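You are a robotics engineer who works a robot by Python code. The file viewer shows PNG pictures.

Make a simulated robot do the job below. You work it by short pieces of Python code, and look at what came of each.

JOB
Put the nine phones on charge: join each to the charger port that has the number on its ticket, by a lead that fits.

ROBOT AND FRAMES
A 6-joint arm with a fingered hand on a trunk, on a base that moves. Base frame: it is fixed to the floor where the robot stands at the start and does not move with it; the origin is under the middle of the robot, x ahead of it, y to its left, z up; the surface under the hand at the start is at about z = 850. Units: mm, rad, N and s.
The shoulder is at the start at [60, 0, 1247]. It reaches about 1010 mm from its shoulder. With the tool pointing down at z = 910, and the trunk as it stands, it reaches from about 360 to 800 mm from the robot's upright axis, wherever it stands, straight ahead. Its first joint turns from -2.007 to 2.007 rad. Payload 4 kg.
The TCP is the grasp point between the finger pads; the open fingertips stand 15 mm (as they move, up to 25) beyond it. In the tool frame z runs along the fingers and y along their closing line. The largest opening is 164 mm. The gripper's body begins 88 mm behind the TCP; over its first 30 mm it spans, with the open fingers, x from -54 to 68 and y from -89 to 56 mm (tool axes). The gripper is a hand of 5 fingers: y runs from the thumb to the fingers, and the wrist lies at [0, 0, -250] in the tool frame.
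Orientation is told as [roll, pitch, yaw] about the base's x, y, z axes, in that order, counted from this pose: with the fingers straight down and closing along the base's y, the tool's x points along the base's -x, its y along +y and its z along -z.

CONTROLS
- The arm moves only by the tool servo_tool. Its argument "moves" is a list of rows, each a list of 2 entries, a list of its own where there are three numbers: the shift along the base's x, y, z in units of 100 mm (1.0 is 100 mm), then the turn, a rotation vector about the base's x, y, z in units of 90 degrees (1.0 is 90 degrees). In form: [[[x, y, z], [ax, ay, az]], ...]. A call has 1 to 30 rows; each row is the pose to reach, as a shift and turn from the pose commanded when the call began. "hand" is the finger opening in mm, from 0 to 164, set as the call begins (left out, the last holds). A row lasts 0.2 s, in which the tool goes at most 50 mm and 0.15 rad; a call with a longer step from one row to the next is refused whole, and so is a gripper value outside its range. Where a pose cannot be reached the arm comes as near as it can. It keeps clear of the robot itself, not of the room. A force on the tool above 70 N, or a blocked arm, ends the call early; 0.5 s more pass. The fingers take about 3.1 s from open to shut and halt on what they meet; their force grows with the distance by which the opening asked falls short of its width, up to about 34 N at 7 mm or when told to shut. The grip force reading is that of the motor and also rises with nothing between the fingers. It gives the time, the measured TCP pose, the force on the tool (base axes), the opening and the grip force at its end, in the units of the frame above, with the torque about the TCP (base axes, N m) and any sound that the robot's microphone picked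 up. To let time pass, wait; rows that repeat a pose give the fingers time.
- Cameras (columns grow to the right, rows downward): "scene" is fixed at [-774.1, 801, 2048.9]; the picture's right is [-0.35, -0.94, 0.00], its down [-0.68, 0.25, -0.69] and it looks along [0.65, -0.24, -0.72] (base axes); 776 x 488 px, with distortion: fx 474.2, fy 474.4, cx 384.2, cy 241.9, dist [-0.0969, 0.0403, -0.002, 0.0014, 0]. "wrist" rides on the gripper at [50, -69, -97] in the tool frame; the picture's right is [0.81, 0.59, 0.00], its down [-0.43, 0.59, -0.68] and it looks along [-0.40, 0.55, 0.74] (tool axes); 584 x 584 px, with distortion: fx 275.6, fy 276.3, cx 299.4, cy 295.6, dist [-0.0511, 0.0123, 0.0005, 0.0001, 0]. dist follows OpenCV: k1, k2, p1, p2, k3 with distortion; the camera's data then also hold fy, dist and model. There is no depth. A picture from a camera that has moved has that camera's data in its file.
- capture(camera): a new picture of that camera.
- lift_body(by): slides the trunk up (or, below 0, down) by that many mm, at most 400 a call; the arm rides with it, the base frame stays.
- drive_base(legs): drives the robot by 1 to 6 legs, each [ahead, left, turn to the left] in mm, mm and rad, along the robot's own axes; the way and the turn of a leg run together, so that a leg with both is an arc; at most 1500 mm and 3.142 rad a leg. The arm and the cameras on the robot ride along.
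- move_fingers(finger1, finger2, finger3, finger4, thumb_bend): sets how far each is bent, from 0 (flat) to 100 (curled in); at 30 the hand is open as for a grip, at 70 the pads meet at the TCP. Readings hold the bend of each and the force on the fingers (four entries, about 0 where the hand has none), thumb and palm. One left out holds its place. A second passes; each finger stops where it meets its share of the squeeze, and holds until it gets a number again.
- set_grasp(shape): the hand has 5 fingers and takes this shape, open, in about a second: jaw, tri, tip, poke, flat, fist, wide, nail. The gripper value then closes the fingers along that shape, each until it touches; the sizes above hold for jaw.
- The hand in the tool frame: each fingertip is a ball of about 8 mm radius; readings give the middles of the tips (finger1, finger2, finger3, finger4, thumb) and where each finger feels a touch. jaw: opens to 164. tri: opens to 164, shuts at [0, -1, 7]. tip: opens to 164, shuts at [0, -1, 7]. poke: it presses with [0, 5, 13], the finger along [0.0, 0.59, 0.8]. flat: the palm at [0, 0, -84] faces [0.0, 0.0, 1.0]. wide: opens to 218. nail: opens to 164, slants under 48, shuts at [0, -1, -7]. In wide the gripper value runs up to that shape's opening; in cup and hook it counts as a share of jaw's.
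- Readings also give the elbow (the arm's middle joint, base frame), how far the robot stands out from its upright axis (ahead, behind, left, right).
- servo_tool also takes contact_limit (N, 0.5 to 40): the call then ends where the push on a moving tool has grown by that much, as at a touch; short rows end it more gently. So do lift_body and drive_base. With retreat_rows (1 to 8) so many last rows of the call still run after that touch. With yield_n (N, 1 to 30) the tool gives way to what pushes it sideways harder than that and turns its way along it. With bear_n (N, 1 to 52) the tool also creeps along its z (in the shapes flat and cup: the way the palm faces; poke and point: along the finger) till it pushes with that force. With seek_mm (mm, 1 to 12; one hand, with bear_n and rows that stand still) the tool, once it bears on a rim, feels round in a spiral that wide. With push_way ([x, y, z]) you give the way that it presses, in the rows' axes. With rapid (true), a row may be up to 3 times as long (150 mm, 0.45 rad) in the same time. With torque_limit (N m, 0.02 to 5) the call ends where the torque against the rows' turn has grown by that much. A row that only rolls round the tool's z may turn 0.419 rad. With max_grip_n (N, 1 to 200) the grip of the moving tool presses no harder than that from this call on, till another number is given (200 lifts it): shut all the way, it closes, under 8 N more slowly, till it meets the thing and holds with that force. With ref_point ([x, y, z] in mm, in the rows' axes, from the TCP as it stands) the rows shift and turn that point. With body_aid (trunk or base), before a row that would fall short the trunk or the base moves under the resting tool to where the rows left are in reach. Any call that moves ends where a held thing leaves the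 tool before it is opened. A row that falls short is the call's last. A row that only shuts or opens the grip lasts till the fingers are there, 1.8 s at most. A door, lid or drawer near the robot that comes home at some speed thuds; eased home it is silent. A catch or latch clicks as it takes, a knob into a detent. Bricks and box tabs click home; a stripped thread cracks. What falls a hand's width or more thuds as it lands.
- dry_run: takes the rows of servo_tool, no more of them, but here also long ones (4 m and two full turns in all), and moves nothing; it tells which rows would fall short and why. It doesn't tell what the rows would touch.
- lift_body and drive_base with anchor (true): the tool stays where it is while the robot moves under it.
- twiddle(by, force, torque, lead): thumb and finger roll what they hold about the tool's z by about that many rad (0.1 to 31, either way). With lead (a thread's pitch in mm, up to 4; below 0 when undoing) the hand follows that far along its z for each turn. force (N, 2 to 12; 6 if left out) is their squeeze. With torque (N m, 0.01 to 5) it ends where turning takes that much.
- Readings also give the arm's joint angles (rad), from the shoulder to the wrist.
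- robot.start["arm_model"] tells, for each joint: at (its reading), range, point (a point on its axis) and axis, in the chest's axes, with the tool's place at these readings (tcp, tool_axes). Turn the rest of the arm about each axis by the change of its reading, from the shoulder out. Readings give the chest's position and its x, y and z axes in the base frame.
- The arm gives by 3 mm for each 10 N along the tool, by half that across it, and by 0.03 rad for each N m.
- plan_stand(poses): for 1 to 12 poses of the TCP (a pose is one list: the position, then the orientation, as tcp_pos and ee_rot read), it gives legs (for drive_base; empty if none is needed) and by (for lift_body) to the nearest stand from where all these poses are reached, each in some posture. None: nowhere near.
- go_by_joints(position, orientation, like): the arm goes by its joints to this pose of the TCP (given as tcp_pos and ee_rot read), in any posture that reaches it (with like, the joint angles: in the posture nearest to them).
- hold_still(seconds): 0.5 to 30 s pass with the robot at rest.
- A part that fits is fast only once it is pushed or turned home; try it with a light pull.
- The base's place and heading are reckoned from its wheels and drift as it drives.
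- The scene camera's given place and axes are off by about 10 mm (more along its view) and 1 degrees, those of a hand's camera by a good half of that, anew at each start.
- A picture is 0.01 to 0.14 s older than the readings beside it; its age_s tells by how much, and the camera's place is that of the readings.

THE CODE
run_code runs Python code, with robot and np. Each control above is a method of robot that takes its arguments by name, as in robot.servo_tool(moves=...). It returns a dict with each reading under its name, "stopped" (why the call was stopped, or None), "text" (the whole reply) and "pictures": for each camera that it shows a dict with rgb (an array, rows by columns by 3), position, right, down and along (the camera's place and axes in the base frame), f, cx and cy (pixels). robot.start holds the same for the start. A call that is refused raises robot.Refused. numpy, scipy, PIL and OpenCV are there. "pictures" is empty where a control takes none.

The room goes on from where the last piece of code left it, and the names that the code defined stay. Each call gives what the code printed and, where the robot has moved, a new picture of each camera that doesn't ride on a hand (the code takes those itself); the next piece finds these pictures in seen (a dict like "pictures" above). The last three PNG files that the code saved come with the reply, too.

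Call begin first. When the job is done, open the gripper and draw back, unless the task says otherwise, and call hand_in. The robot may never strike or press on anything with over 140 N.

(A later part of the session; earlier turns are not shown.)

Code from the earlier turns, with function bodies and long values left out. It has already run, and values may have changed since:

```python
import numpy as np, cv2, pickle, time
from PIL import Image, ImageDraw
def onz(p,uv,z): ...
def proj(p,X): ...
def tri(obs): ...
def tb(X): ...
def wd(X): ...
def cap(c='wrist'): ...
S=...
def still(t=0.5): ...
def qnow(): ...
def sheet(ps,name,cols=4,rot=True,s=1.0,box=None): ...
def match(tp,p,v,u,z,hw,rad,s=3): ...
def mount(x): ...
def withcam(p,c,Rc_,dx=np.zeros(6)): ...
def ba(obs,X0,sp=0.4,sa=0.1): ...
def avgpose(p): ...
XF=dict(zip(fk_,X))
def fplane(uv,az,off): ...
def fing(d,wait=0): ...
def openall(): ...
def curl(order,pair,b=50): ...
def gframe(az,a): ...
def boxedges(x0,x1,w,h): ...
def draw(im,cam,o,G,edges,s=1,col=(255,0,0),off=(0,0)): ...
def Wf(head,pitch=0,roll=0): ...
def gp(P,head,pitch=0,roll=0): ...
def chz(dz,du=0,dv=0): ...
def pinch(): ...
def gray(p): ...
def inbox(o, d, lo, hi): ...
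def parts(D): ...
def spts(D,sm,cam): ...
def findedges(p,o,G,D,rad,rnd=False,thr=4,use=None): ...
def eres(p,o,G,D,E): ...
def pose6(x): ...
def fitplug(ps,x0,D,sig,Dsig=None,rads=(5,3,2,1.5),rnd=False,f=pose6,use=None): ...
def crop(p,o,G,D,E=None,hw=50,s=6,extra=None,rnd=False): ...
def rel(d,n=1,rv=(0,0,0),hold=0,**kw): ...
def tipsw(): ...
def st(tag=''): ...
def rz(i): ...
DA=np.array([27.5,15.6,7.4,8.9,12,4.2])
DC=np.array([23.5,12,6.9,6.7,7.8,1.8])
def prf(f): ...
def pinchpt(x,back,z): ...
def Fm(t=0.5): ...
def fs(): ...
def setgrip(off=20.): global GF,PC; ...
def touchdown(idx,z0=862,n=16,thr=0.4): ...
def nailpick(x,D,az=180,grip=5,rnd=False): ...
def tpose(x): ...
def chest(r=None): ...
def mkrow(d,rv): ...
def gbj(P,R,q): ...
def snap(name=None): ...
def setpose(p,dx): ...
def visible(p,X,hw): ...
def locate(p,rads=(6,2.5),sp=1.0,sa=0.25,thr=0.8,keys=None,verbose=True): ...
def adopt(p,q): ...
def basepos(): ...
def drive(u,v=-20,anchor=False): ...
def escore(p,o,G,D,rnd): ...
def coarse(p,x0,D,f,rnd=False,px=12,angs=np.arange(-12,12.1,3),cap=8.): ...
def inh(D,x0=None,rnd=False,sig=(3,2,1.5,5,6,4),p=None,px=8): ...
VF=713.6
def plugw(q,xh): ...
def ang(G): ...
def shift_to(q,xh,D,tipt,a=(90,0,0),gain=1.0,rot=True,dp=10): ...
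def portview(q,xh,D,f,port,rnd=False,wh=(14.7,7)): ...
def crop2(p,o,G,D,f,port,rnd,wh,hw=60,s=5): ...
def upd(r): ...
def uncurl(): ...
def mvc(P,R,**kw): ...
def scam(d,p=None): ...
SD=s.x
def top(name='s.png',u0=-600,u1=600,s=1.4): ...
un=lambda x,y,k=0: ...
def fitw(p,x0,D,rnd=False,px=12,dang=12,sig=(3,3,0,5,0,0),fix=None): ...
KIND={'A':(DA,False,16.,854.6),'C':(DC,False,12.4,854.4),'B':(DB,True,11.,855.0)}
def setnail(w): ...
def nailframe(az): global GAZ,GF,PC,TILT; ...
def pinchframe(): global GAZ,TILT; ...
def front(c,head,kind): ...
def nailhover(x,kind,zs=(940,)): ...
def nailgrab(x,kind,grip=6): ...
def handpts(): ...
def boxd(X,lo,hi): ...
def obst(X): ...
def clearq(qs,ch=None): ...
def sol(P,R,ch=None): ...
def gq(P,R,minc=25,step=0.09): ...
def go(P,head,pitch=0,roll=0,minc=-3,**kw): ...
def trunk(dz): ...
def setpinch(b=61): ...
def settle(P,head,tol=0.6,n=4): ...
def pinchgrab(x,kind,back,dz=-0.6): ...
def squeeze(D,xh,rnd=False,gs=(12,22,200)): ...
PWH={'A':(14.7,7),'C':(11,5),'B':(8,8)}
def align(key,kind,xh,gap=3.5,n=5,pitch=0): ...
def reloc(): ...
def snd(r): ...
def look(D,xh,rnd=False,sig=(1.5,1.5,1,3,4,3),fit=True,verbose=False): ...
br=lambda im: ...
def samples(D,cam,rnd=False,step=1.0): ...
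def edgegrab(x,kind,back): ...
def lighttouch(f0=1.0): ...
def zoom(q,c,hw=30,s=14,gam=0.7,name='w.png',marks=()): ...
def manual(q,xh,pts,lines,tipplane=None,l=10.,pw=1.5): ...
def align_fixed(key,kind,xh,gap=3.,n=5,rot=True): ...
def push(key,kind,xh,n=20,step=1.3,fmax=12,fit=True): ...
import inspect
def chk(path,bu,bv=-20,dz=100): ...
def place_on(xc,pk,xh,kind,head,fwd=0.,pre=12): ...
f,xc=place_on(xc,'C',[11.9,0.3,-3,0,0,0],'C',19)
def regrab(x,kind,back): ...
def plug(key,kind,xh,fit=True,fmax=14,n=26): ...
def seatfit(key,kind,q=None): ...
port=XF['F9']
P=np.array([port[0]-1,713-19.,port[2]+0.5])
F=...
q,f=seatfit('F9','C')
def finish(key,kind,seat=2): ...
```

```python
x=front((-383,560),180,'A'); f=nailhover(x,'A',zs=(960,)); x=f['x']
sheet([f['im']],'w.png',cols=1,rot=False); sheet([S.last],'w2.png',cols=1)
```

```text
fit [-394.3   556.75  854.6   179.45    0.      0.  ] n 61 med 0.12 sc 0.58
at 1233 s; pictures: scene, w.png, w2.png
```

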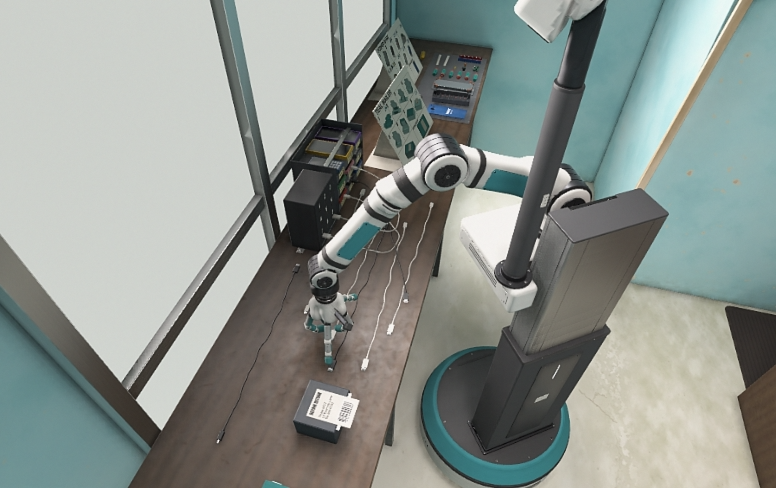

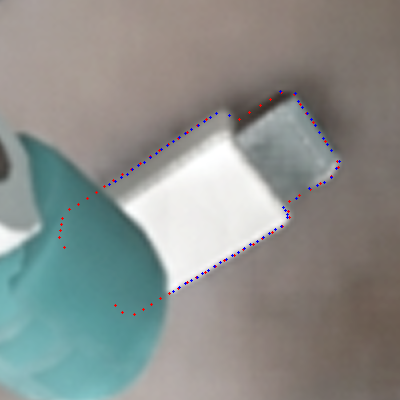

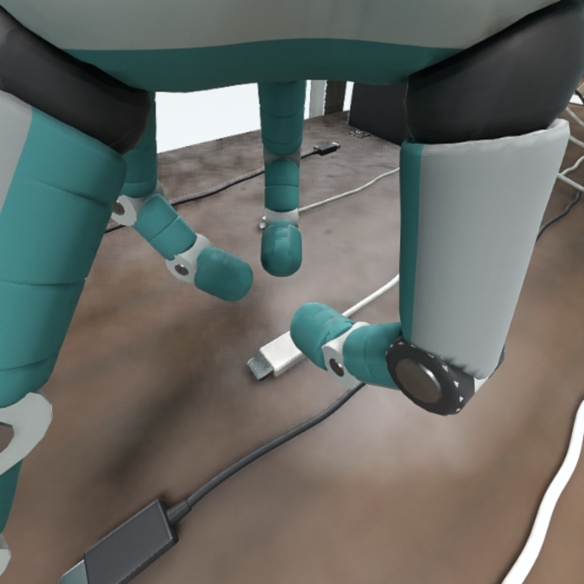

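```python
print(np.array(S.r['fingertips'])); print(tipsw(), pinch(), S.r['bend'])
f5=fitw(S.last,front((-477,526),180,'A'),DA,px=20,dang=12)
```

```text
[[ 111.4  -36.9  -10.5]
 [  12.3   18.4   -7.8]
 [ -12.2   17.    -6.8]
 [-112.8  -36.8  -11.6]
 [  -0.6  -21.2   -6.5]]
[[-492.94  523.24  903.68]
 [-394.07  578.97  901.29]
 [-369.57  577.68  900.3 ]
 [-268.74  524.28  904.88]
 [-381.01  539.43  899.81]] [-381.69  558.62  900.4 ] [0.0, 69.0, 70.0, 0.0, 58.0]
fit [-489.2   523.52  854.6   179.79    0.      0.  ] n 68 med 0.18 sc 0.47
at 1233 s; pictures: none, as the robot has not moved
```

```python
def nailgrab(x,kind,grip=6,dy=0):
    D,rnd,w,zc=KIND[kind]; back=D[0]/2+0.3; ims=[]
    go(pinchpt(x,back,874),x[3]+dy); still(); f=fitw(snap(),x,D,rnd,px=4,dang=3); ims.append(f['im'])
    if np.linalg.norm(f['x'][:2]-x[:2])<4: x=f['x']
    go(pinchpt(x,back,865),x[3]+dy); print('f1,f4',tipsw()[[0,3]].round().tolist())
    rel((0,0,-11),11,contact_limit=2.5); print('down',pinch(),S.r['finger forces'])
    if pinch()[2]>860.3 and max(S.r['finger forces'])<0.3:
        rel((0,0,-(pinch()[2]-855)),6,contact_limit=2.5); print('down',pinch(),S.r['finger forces'])
    if pinch()[2]>860.0: rel((0,0,15),2); raise RuntimeError('stopped high')
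    rel((0,0,0),1,hold=7,hand=0,max_grip_n=grip,bear_n=3); print('grip',S.r['grip_width'],S.r['finger forces'])
    rel((0,0,24),3,hold=1); print('up',S.r['grip_width'],S.r['finger forces'],S.r['stopped'])
    fing({0:0,3:0}); f=inh(D,[back,0,-2.5,0,0,0],rnd,sig=(2,1,1,4,4,4),px=5); ims.append(f['im'])
    sheet([cv2.resize(i,(400,400)) for i in ims],'w.png',cols=2,rot=False)
    return f['x'],ims
xh,ims=nailgrab(x,'A',grip=8,dy=-11)
go((-385,560,930),178)
for P in [(-440,565,990),(-480,565,1060),(-480,565,1150)]:
    go(P,180,dp=15); still(); print(pinch(),Fm(),S.r['finger forces'])
top()
```

```text
fit [-394.78  556.83  854.6   179.77    0.      0.  ] n 63 med 0.09 sc 0.60
f1,f4 [[-496.0, 544.0, 867.0], [-276.0, 500.0, 868.0]]
down [-379.68  556.96  857.  ] [0.1, 0.1, 0.1, 0.1, 0.5, 0.0]
grip 16.4 [2.5, 4.1, 3.0, 3.7, 7.1, 0.1]
up 16.2 [0.0, 4.8, 3.7, 0.1, 8.5, 0.0] None
x [13.53 -0.73 -2.99  2.39  2.49 -1.32] sd [0.17 0.38 0.57 0.67 0.81 2.18] n 38 med 0.10
[-441.23  566.07  989.9 ] [-0.18 -0.29 -0.06] [0.0, 4.4, 3.2, 0.0, 7.6, 0.0]
[-478.48  564.07 1061.3 ] [ 0.22 -0.58  0.  ] [0.1, 4.4, 3.1, 0.0, 7.6, 0.0]
[-480.11  565.21 1150.  ] [ 0.02 -0.11  0.14] [0.1, 4.3, 3.2, 0.1, 7.6, 0.0]
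at 1251 s; pictures: scene, w.png, s.png
```

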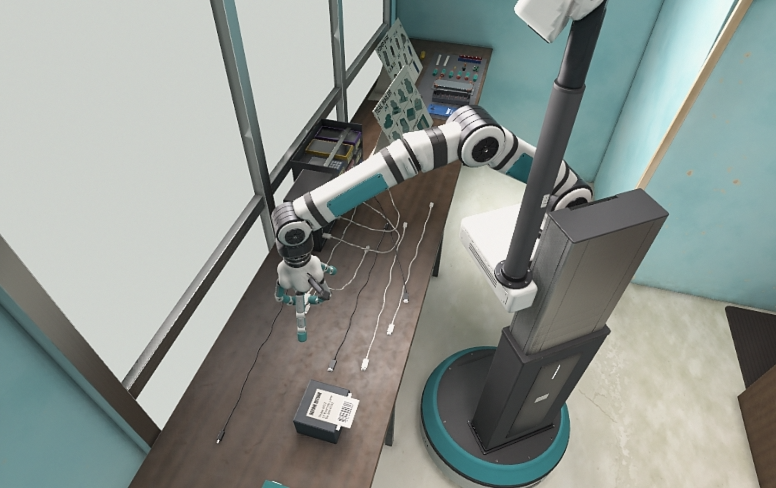

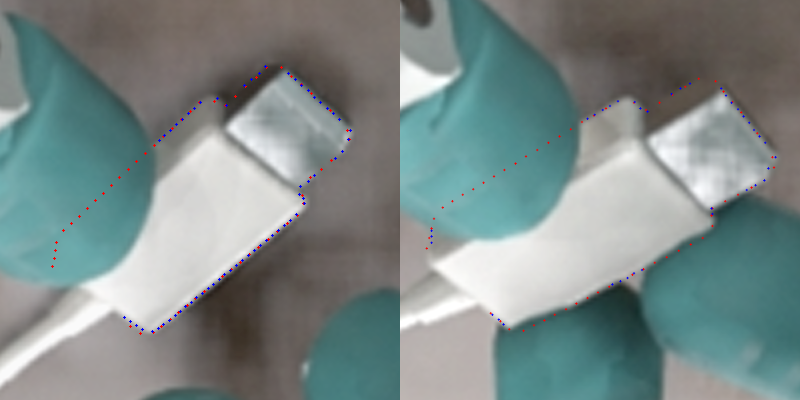

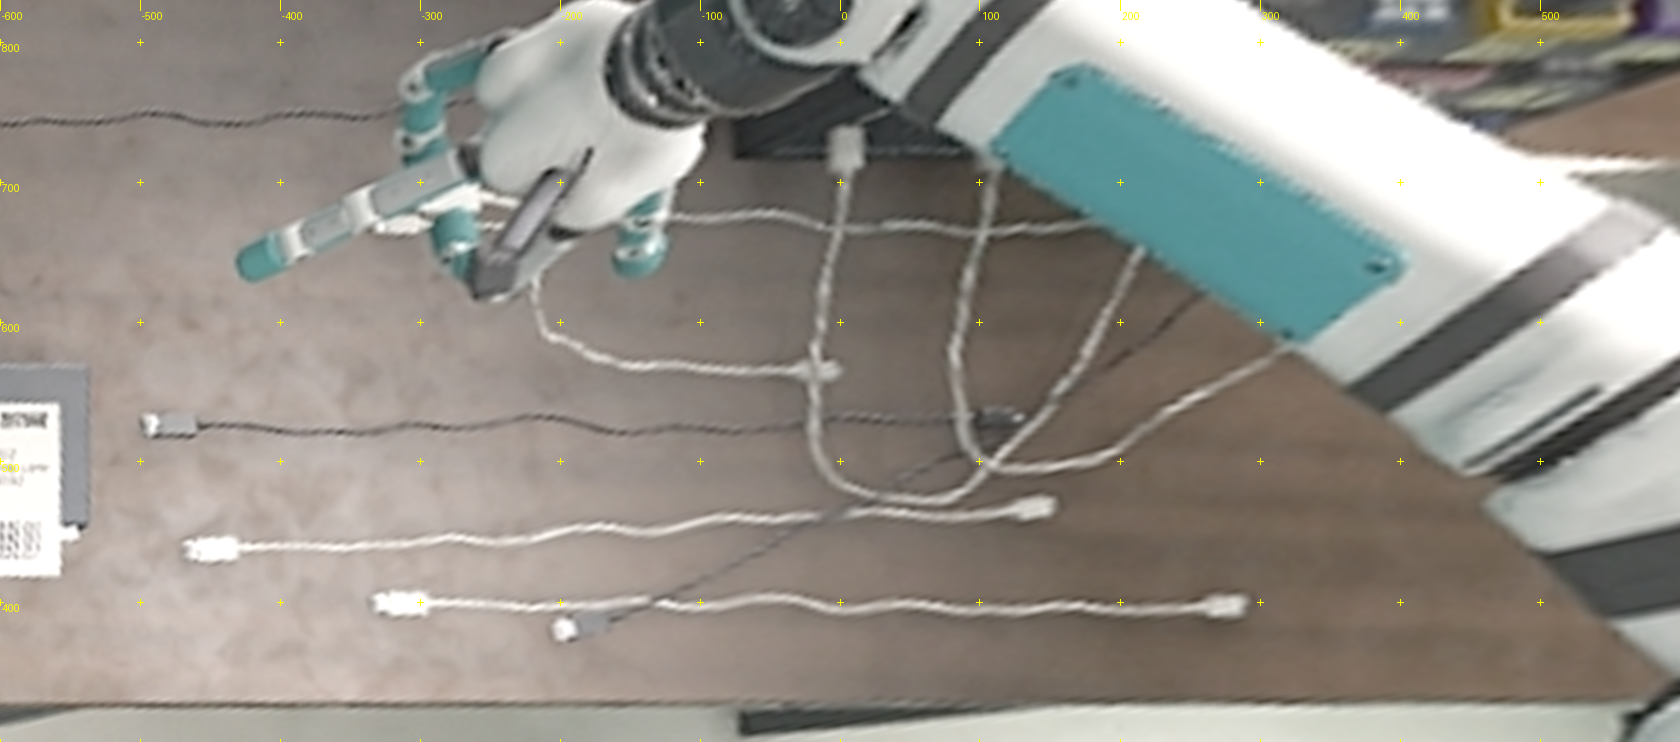

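```python
upd(robot.lift_body(by=float(1246+205-S.r['chest position'][2]))); print(pinch(),qnow())
go((-440,540,1400),180,dp=12); go((-400,490,1465),180,dp=10); still(2); print(qnow())
sc=cap('scene'); Image.fromarray(sc['rgb'][100:420,200:520]).resize((960,960),Image.BICUBIC).save('s.png'); sheet([snap()],'w.png',cols=1)
```

```text
[-479.46  565.84 1304.3 ] [-1.56  0.79  1.19 -0.    1.16  0.6 ]
[-1.52  0.34  1.48  0.01  1.32  0.56]
at 1261 s; pictures: scene, s.png, w.png
```

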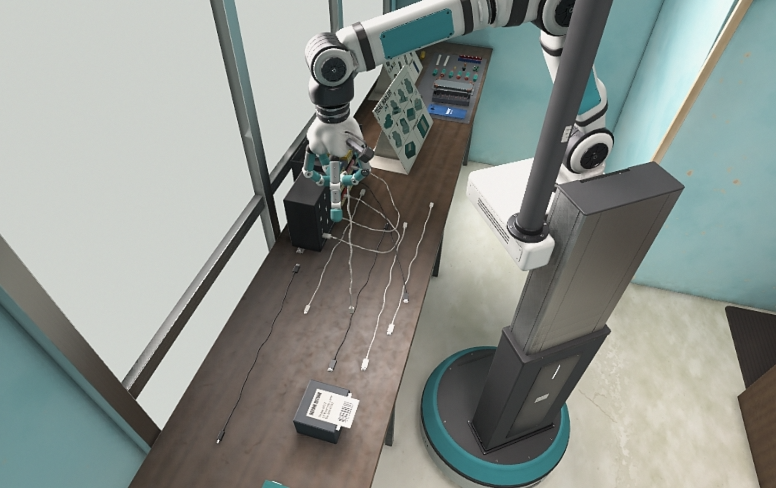

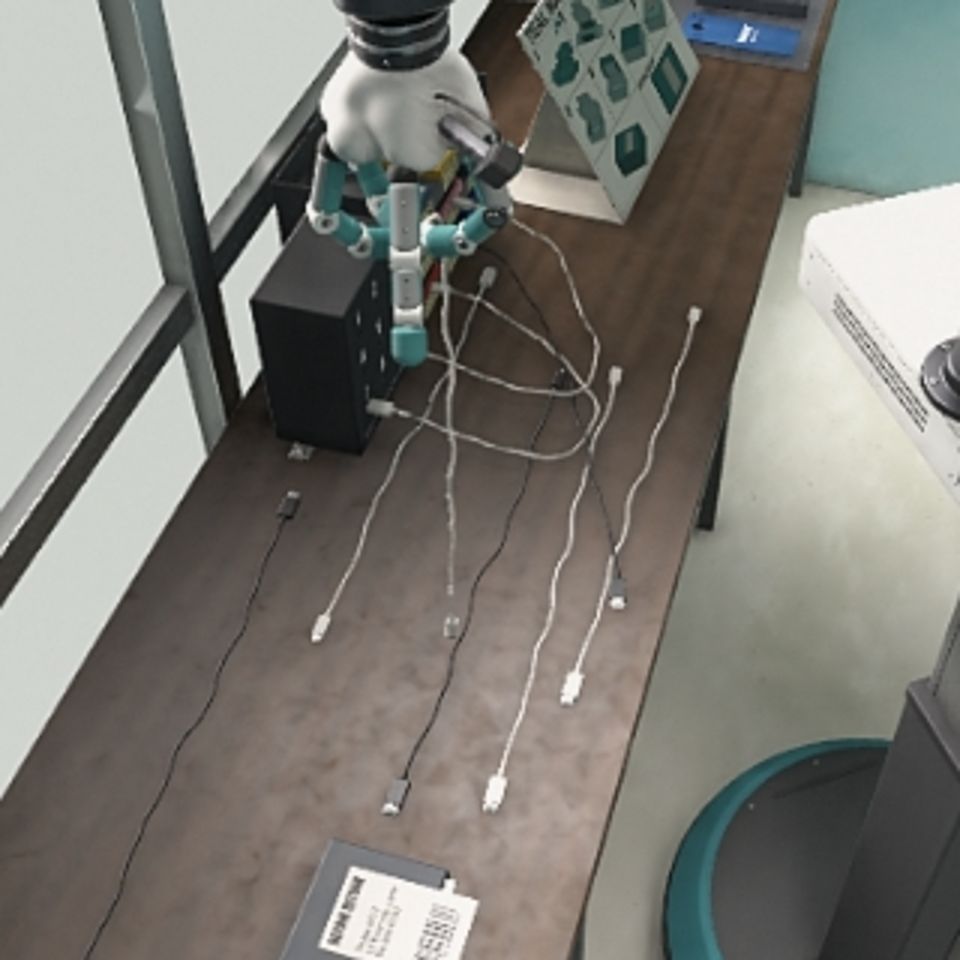

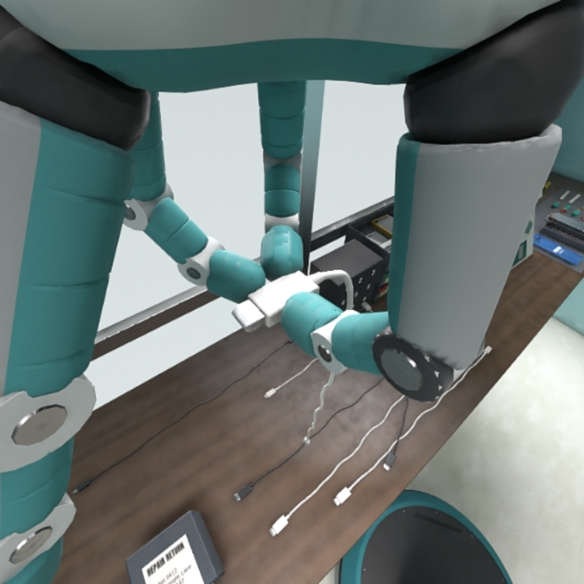

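```python
go((-150,430,1465),180,dp=15); go((150,415,1465),180,dp=15); still(1)
drive(480); still(3); print(pinch(),qnow())
sc=cap('scene'); Image.fromarray(sc['rgb'][0:240,330:570]).resize((960,960),Image.BICUBIC).save('s.png'); sheet([snap()],'w.png',cols=1)
```

```text
base (array([480.34, -15.74,   0.  ]), np.float64(0.007523085216266347)) None
[ 772.25  424.28 1464.7 ] [-0.39  0.09  1.79 -0.    1.25 -0.56]
at 1281 s; pictures: scene, s.png, w.png
```

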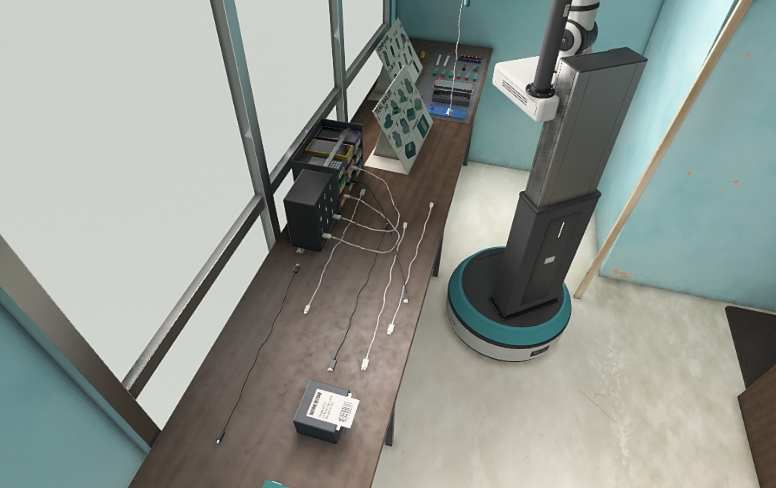

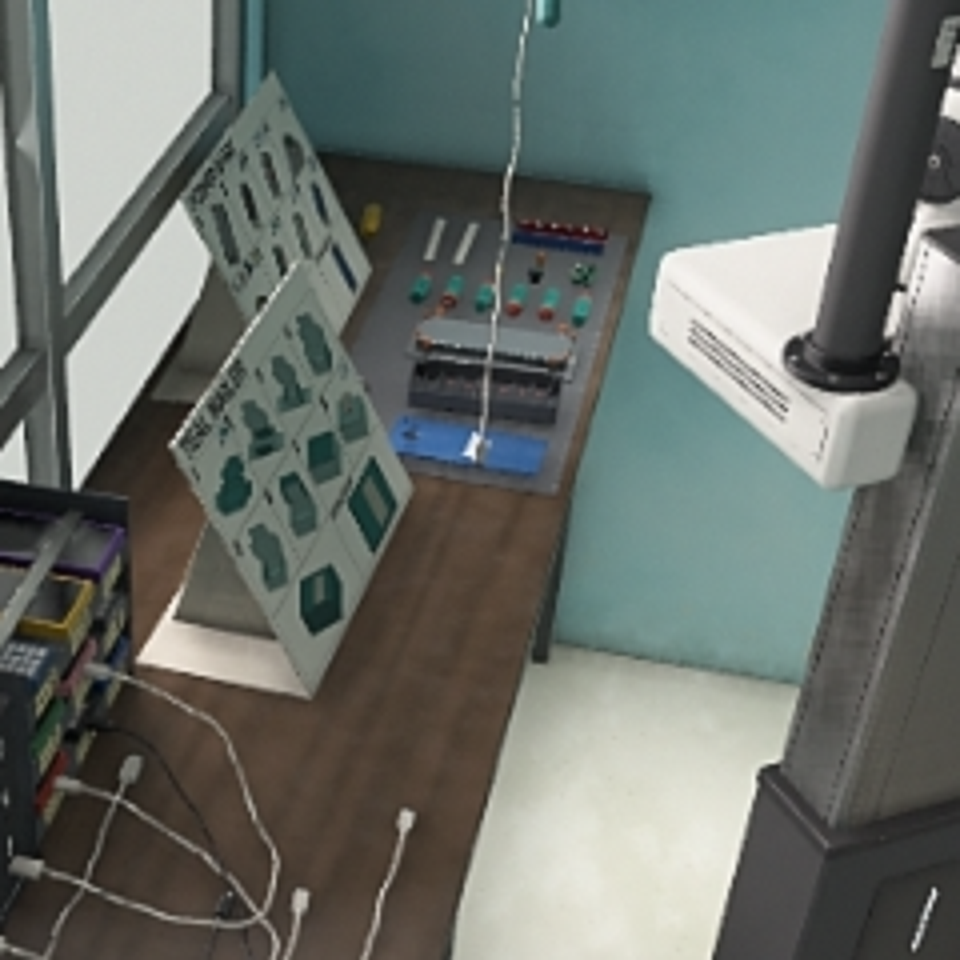

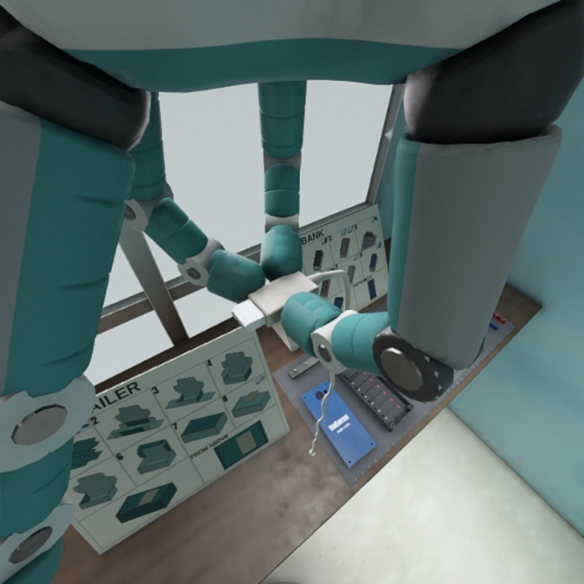

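```python
ps=scam(SD,sc)
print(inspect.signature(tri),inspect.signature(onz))
try: print('plug',tb(tri([ps,S.last],[np.array([449.5,112.5]),np.array([583-311,583-453.])])))
except Exception as e: print(e)
for uv in [(468.7,123),(433,118),(466,118.5),(427,113.5)]: print(tb(onz(ps,np.array(uv),852)))
```

```text
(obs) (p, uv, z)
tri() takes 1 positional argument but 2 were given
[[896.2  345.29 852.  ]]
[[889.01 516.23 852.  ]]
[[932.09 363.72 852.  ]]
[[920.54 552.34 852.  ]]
at 1281 s; pictures: none, as the robot has not moved
```

```python
def layR(u0=803,v=402):
    go((u0,v,1465),180,dp=6); still(2)
    for P in [(u0-2,v,1425),(u0-55,v,1335),(u0-170,v,1195),(u0-330,v,1030),(u0-440,v,940),(290,400,900)]: go(P,180,dp=14)
layR(); trunk(100); top('s.png',-200,1000,1.3)
f1=fitw(snap(),xc,DC,px=12,dang=6); sheet([f1['im']],'w.png',cols=1,rot=False)
```

```text
fit [281.15 395.72 854.4    3.05   0.     0.  ] n 79 med 0.17 sc 0.90
at 1304 s; pictures: scene, s.png, w.png
```

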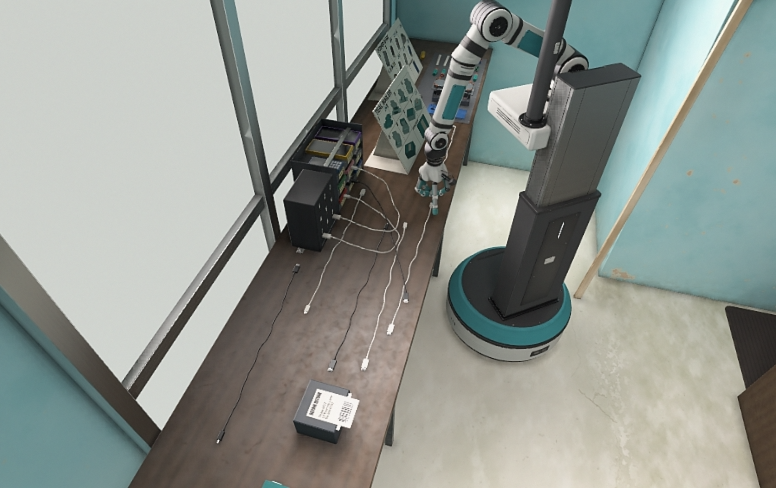

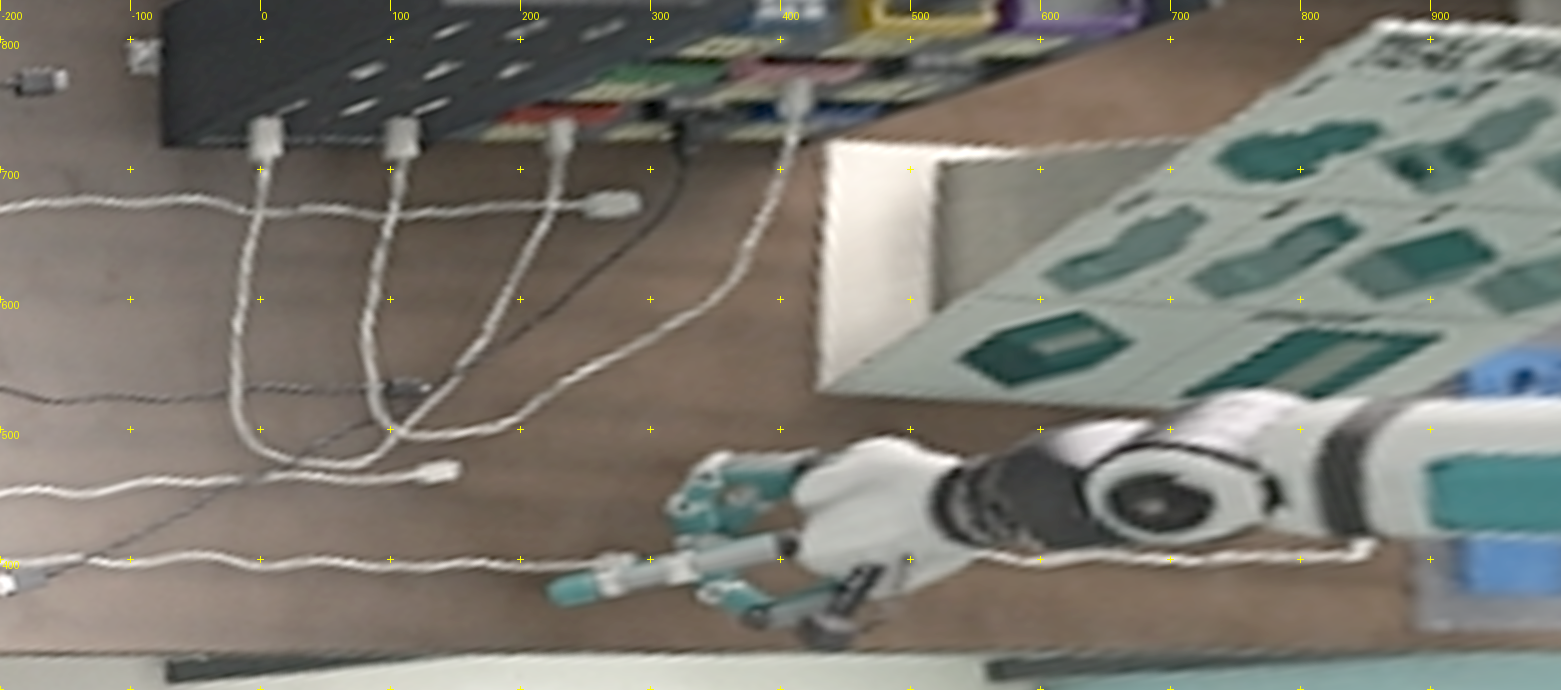

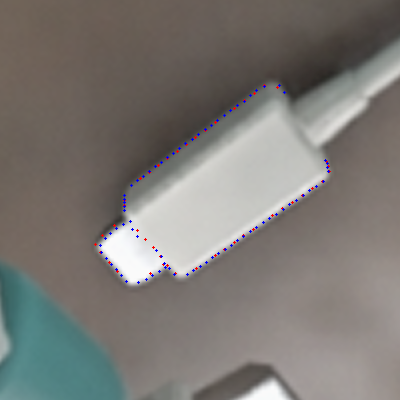

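```python
xc=f1['x']; f=inh(DA,xh,sig=(2,1,1,4,4,4),px=5); xh=f['x']
f,xc=place_on(xc,'C',xh,'A',179,pre=0); x=f['x']; im0=f['im']
rel((0,0,90),3); setpinch(); gq(*gp((300,520,1050),110)); drive(-110)
gq(*gp((30,600,1020),90)); reloc(); go((30,640,990),90); reloc(); go((60,560,1050),90)
gq(*gp(pinchpt(x,18,950),x[3])); go(pinchpt(x,18,900),x[3]); still(); f=fitw(snap(),x,DA,px=14,dang=6); x=f['x']
sheet([im0,f['im']],'w.png',cols=2,rot=False)
```

```text
x [13.16 -1.21 -3.18  1.72  4.35 -2.27] sd [0.18 0.43 0.62 0.62 0.8  2.09] n 46 med 0.11
fit [281.24 395.92 854.4    2.46   0.     0.  ] n 34 med 0.09 sc 0.42
placed at [268.59 392.19 864.5 ] want z 864.6 True
fit [254.66 394.45 863.33 181.05  -2.34  -1.31] n 70 med 0.14 sc 0.68
[61.0, 80.0, 90.0, 61.0, 100.0]
Traceback (most recent call last):
  File "code120", line 3, in <module>
    rel((0,0,90),3); setpinch(); gq(*gp((300,520,1050),110)); drive(-110)
                                 ~~^^^^^^^^^^^^^^^^^^^^^^^^^
  File "code58", line 28, in gq
    q0=qnow(); q1=sol(P,R); n=int(max(2,np.abs(q1-q0).max()/0.03)); qs=np.linspace(q0,q1,n+1)
                  ~~~^^^^^
  File "code58", line 25, in sol
    if not c or margin(c[0])<0.03: raise RuntimeError('no pose %s'%c)
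                                   ^^^^^^^^^^^^^^^^^^^^^^^^^^^^^^^^^^
RuntimeError: no pose [array([-1.4 ,  0.58,  2.27, -2.96,  0.41, -0.08])]
at 1327 s; pictures: scene
```

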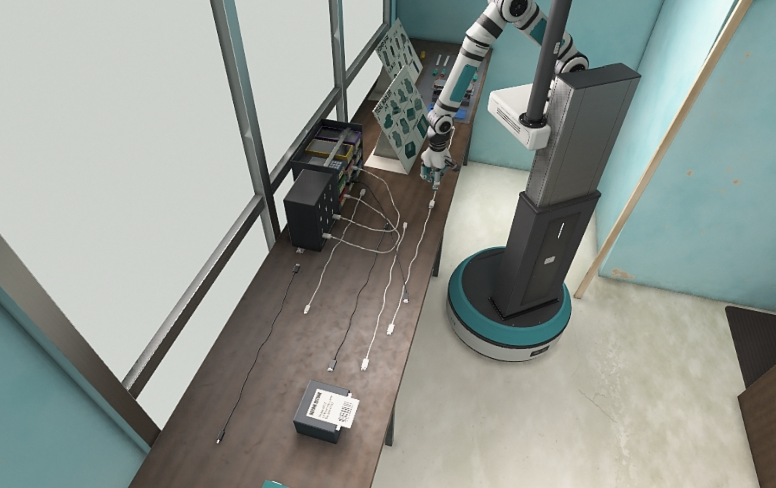

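```python
gq(*gp((480,430,1080),150)); drive(-90)
gq(*gp((100,600,1020),90)); reloc(); go((100,640,990),90); reloc(); go((100,560,1050),90)
gq(*gp(pinchpt(x,18,950),x[3])); go(pinchpt(x,18,900),x[3]); still(); x[2]=861.9; x[4:]=0; f=fitw(snap(),x,DA,px=14,dang=6); x=f['x']
sheet([im0,f['im']],'w.png',cols=2,rot=False)
```

```text
base (array([-89.2 ,  -7.53,   0.  ]), np.float64(-0.008476914783733653)) None
no features
no features
fit [260.44 396.15 861.9  184.46   0.     0.  ] n 69 med 0.45 sc 0.63
at 1350 s; pictures: scene, w.png
```

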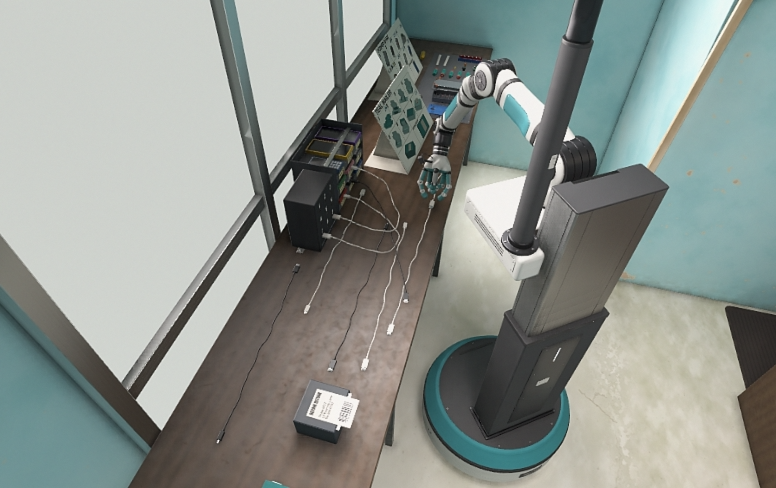

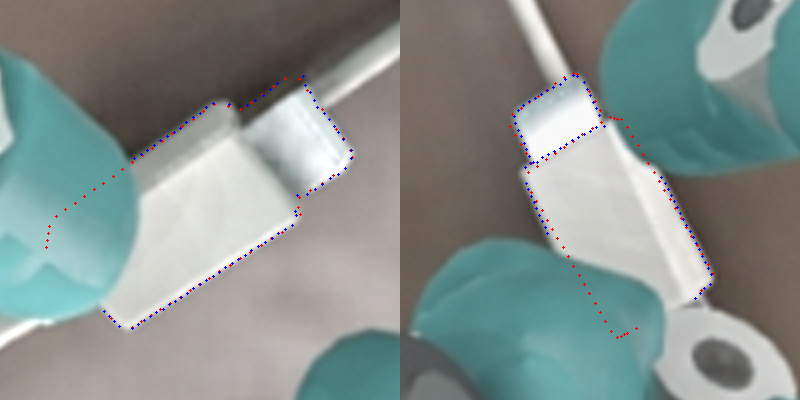

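```python
p1=S.last
go(pinchpt(x,18,885),180); still(); p2=snap()
f=fitplug([p2],x,DA,[3,3,1,5,5,8],rads=(3,2,1.5)); print(f['x'],f['n'],f['med']); im1=crop(p2,*pose6(f['x']),DA,f['E'][0],hw=60,s=6)
go(pinchpt(x,18,960),180); gq(*gp((100,600,1020),90)); still(); p=snap()
q,ob=locate(p,rads=(22,8,3),sp=15,sa=1.0)
im=p['rgb'].copy()
for k,X in XF.items():
    uv=proj(p,wd(X))[0]
    if 0<uv[0]<584 and 0<uv[1]<584: cv2.circle(im,tuple(uv.round().astype(int)),2,(255,0,0),-1)
sheet([im],'w2.png',cols=1,s=1.5); sheet([im1],'w.png',cols=1,rot=False)
```

```text
[260.45 396.83 861.89 184.76   1.17  -4.67] 76 0.49395699272780513
loc ['P1', 'D1', 'P2', 'D2', 'D3', 'P4', 'D4', 'P5', 'D5', 'P6', 'D6', 'D7', 'P8', 'D8', 'D9'] d [-11.19  -3.75   0.45] [-0.28 -0.18  0.94] res 0.9
at 1357 s; pictures: scene, w2.png, w.png
```

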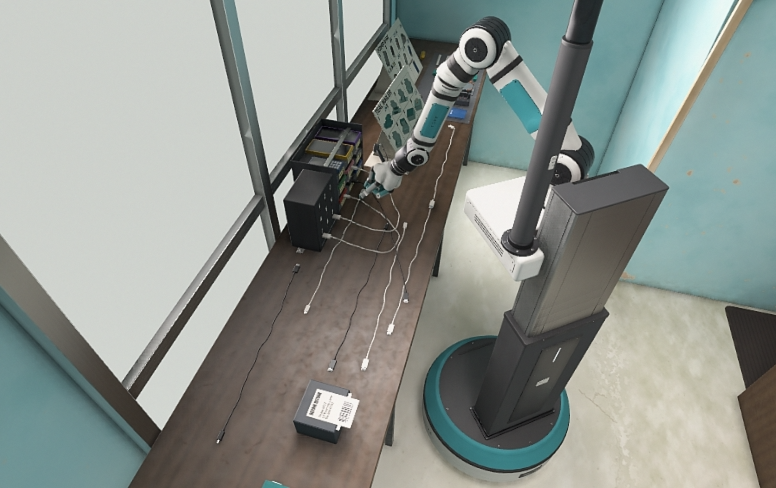

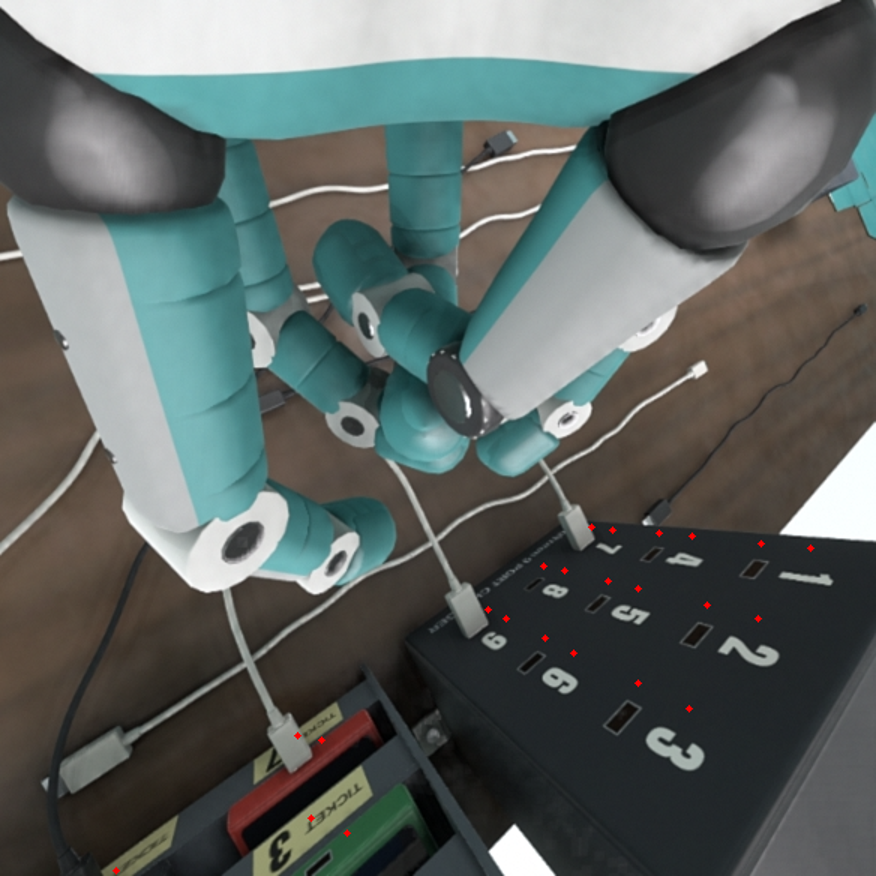

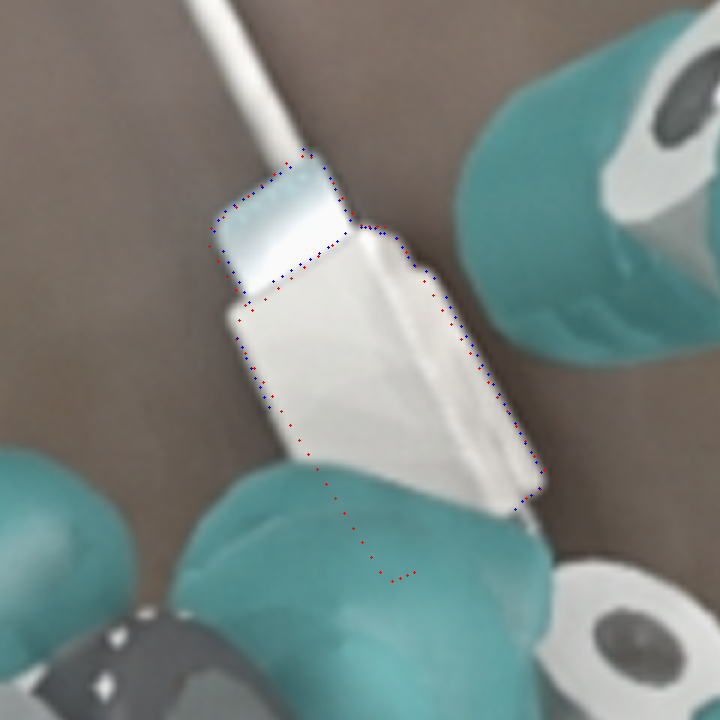

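```python
adopt(p,q)
def reloc():
    still(); p=snap(); q,ob=locate(p,rads=(10,3),sp=6,sa=0.6)
    if len(ob)<4:
        q2,ob2=locate(p,rads=(24,8,3),sp=15,sa=1.0)
        if len(ob2)>=max(4,len(ob)+1): q,ob=q2,ob2
    if len(ob)>=2: adopt(p,q)
    return q
go((100,640,990),90); reloc()
```

```text
frame corr [-0.87 -4.54  0.  ] 2.63
loc ['P2', 'D3', 'P4', 'D4', 'D5', 'P6', 'D6', 'D7', 'P8', 'D8', 'D9', 'F3', 'T3'] d [-0.39  1.43  0.69] [-0.2  -0.07  0.06] res 0.7
frame corr [-0.54 -3.22  0.  ] 2.69
at 1359 s; pictures: scene
```

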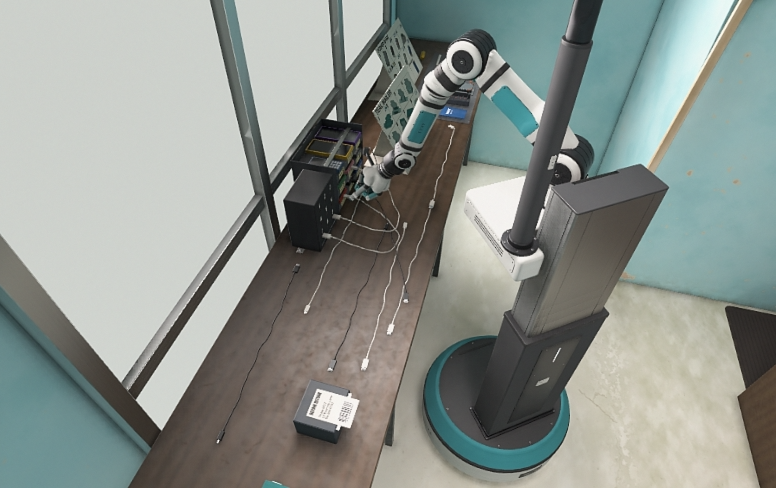

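```python
sm=samples(DA,np.array([-20,-50,110.])); print(len(sm)); print([(s[0],np.round(s[1],2).tolist(),s[2],s[3]) for s in sm[::9]])
go((100,560,1050),90); x0=x.copy(); x0[:2]=[253,397]; x0[3]=182
gq(*gp(pinchpt(x0,18,950),181)); go(pinchpt(x0,18,890),181); still(); p=snap()
f=fitw(p,x0,DA,px=14,dang=6)
```

```text
108
[(0, [0.04, 0.0, 0.0], 0, True), (0, [0.37, 0.0, 0.0], 0, True), (0, [0.7, 0.0, 0.0], 0, True), (0, [0.08, 1.0, 1.0], 0, True), (0, [0.41, 1.0, 1.0], 0, True), (0, [0.74, 1.0, 1.0], 0, True), (0, [0.0, 0.79, 1.0], 1, True), (0, [1.0, 0.47, 1.0], 1, True), (0, [0.0, 0.0, 0.3], 2, True), (0, [1.0, 0.0, 0.7], 2, True), (1, [0.26, 1.0, 1.0], 0, True), (1, [1.0, 0.37, 1.0], 1, True)]
fit [252.9  397.16 861.9  185.63   0.     0.  ] n 69 med 0.37 sc 0.75
at 1365 s; pictures: scene
```

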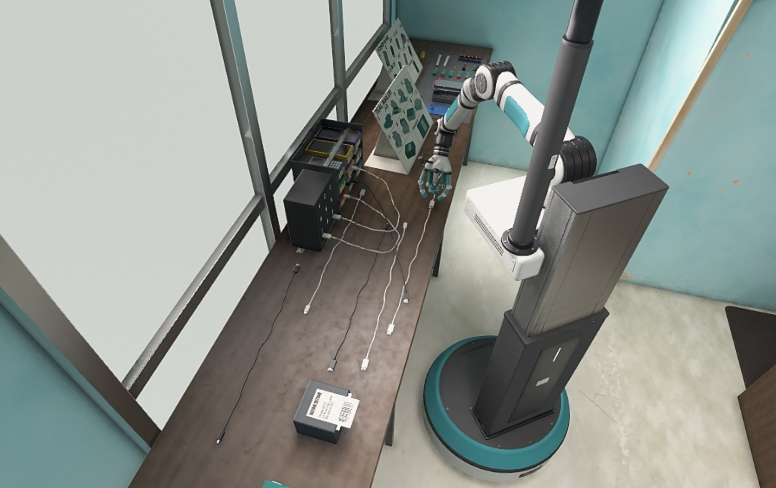

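```python
def fitw(p,x0,D,rnd=False,px=12,dang=12,sig=(3,3,0,5,0,0),fix=None):
    x1,sc=coarse(p,x0,D,pose6,rnd,px=px,angs=np.arange(-dang,dang+.1,3))
    f=fitplug([p],x1,D,sig,rnd=rnd,rads=(2.5,2,1.5))
    if x0[2]>858.5 and f['med']>0.14:
        g=fitplug([p],f['x'],D,sig,rnd=rnd,rads=(3,2,1.5),use=lambda s:s[0]!=0 or s[1][2]>0.9)
        if g['n']>=22 and g['med']<f['med']: f=g
    f['sc']=sc
    f['im']=crop(p,*pose6(f['x']),D,f['E'][0],hw=50,s=4,rnd=rnd)
    print('fit',f['x'],'n',f['n'],'med %.2f sc %.2f'%(f['med'],sc)); return f
f=fitw(p,f['x'],DA,px=3,dang=6); x=f['x']
def grab2(x,kind,back,im=None):
    D,rnd=KIND[kind][:2]
    xh,ims=pinchgrab(x,kind,back)
    if min(S.r['finger forces'][0],S.r['finger forces'][3])<0.6: print('LOST')
    else: f2_=squeeze(D,xh,rnd); xh=f2_['x']; ims.append(f2_['im'])
    sheet([cv2.resize(i,(400,400)) for i in ([im] if im is not None else [])+ims],'w.png',cols=4,rot=False)
    return xh
if f['med']<0.22: xh=grab2(x,'A',19,f['im'])
else: sheet([f['im']],'w.png',cols=1,rot=False)
```

```text
fit [252.69 397.39 861.9  179.16   0.     0.  ] n 52 med 0.11 sc 0.77
fit [252.43 396.08 861.9  179.2    0.     0.  ] n 47 med 0.16 sc 0.68
err [0.05 0.02 0.44] [0.0, 0.0, 0.0, 0.1, 0.1, 0.0]
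closed pinch [271.44 396.04 861.09] F [-0.11  0.05  0.41] ff [1.5, 0.0, 0.0, 1.3, 0.1, 0.0] bend [66.0, 80.0, 90.0, 66.0, 100.0] stop None 
lift pinch [272.28 395.94 868.99] F [0.37 0.37 0.2 ] ff [1.3, 0.1, 0.1, 1.3, 0.0, 0.1] bend [66.0, 80.0, 90.0, 66.0, 100.0] stop None 
x [19.09  0.19 -1.15  1.24 -1.52  0.2 ] sd [0.24 0.25 0.61 0.57 1.07 2.12] n 68 med 0.07
[9.8, 0.1, 0.0, 9.7, 0.0, 0.0] [12.83  2.91  5.7 ] [12.48 -3.    7.4 ] [[7.5, -1.5, 5.7], None, None, [-8.6, -1.6, 6.5], None]
x [15.84 -0.66 -3.66 -0.09 -6.43  1.34] sd [0.29 0.34 0.8  0.72 1.15 2.11] n 53 med 0.12
at 1385 s; pictures: scene, w.png
```

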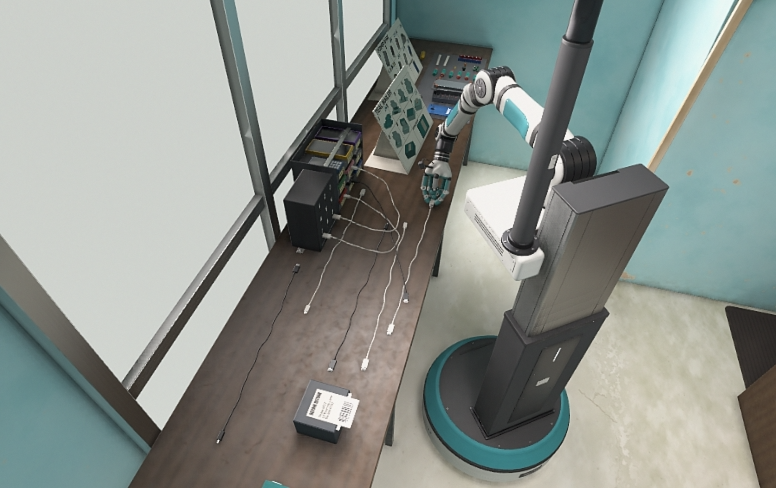

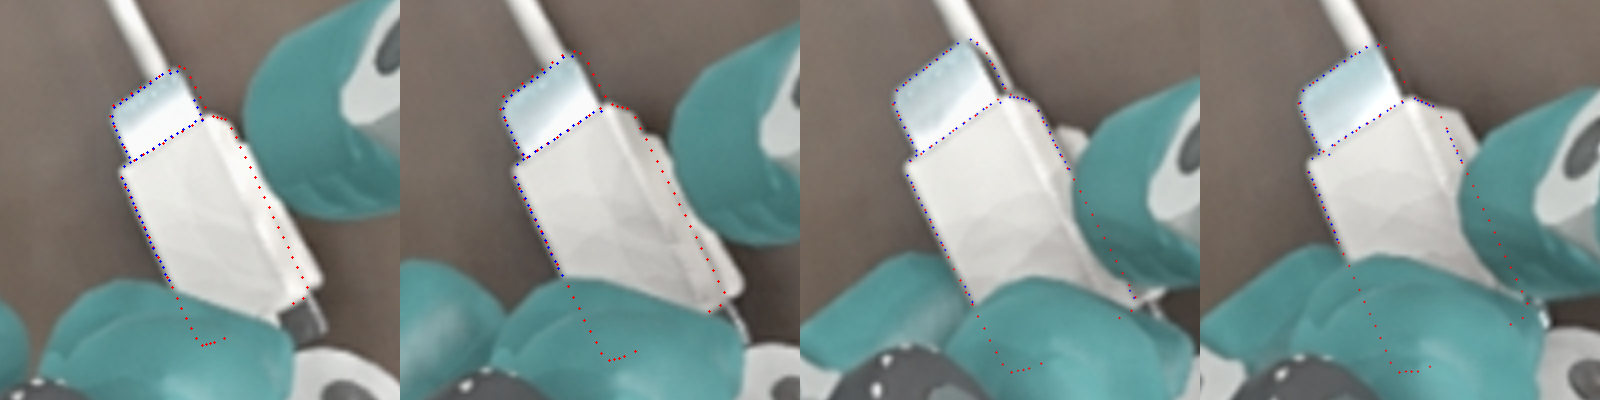

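```python
go((272,398,1000),180); go((140,440,1010),160); drive(-170); print(pinch())
go((20,540,1000),115); go((7.7,620,945),90); reloc(); go((7.7,665,908),90); reloc(); f=inh(DA,xh); xh=f['x']
q,xh,im=align('P8','A',xh); print(qnow())
sheet([im],'w.png',cols=1,rot=False)
```

```text
base (array([-169.01,  -19.42,    0.  ]), np.float64(0.001006149311693988)) None
[  62.5   429.7  1010.44]
loc ['D4', 'P5', 'D5', 'D7', 'P8', 'D8', 'D9'] d [ 0.2  -1.44  0.13] [-0.15 -0.07  0.01] res 0.7
frame corr [-0.27 -4.66  0.  ] 2.7
loc ['P4', 'D5', 'D7', 'P8', 'D8', 'D9'] d [-0.3  0.4 -0.4] [-0.08 -0.07  0.09] res 1.0
frame corr [ 0.43 -4.27  0.  ] 2.79
x [16.16 -0.64 -2.98 -0.05 -6.49 -0.79] sd [0.26 0.29 0.7  0.76 1.32 2.13] n 59 med 0.07
loc ['P4', 'D5', 'D7', 'P8', 'D8', 'D9'] d [ 0.04 -0.07 -0.44] [-0.04 -0.05  0.01] res 1.0
tip [  6.87 689.76 904.33] ang [90. -7. -1.] xh [16.1 -0.6 -3.   0.1 -7.1 -0.8] nf 6 n 54 F [ 0.2 -0.2 -0.2] ff 9.4 9.5 0.0
tip [  8.73 701.7  903.51] ang [90. -0.  1.] xh [16.1 -0.6 -3.1  0.3 -7.3 -0.3] nf 6 n 59 F [-0.   0.2 -0.2] ff 9.5 9.6 0.1
tip [  7.55 710.44 904.43] ang [89.  3. -1.] xh [16.2 -0.9 -2.6 -1.  -4.4 -1.8] nf 5 n 60 F [ 0.1 -0.3 -0.1] ff 9.4 9.4 0.1
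tip [  7.95 710.69 902.94] ang [91. -2.  1.] xh [16.  -0.9 -2.6 -0.2 -6.8 -1. ] nf 4 n 57 F [ 0.2 -0.1 -0.2] ff 9.6 9.4 0.1
[-0.67  1.15  1.68  2.66  0.5   0.24]
at 1399 s; pictures: scene, w.png
```

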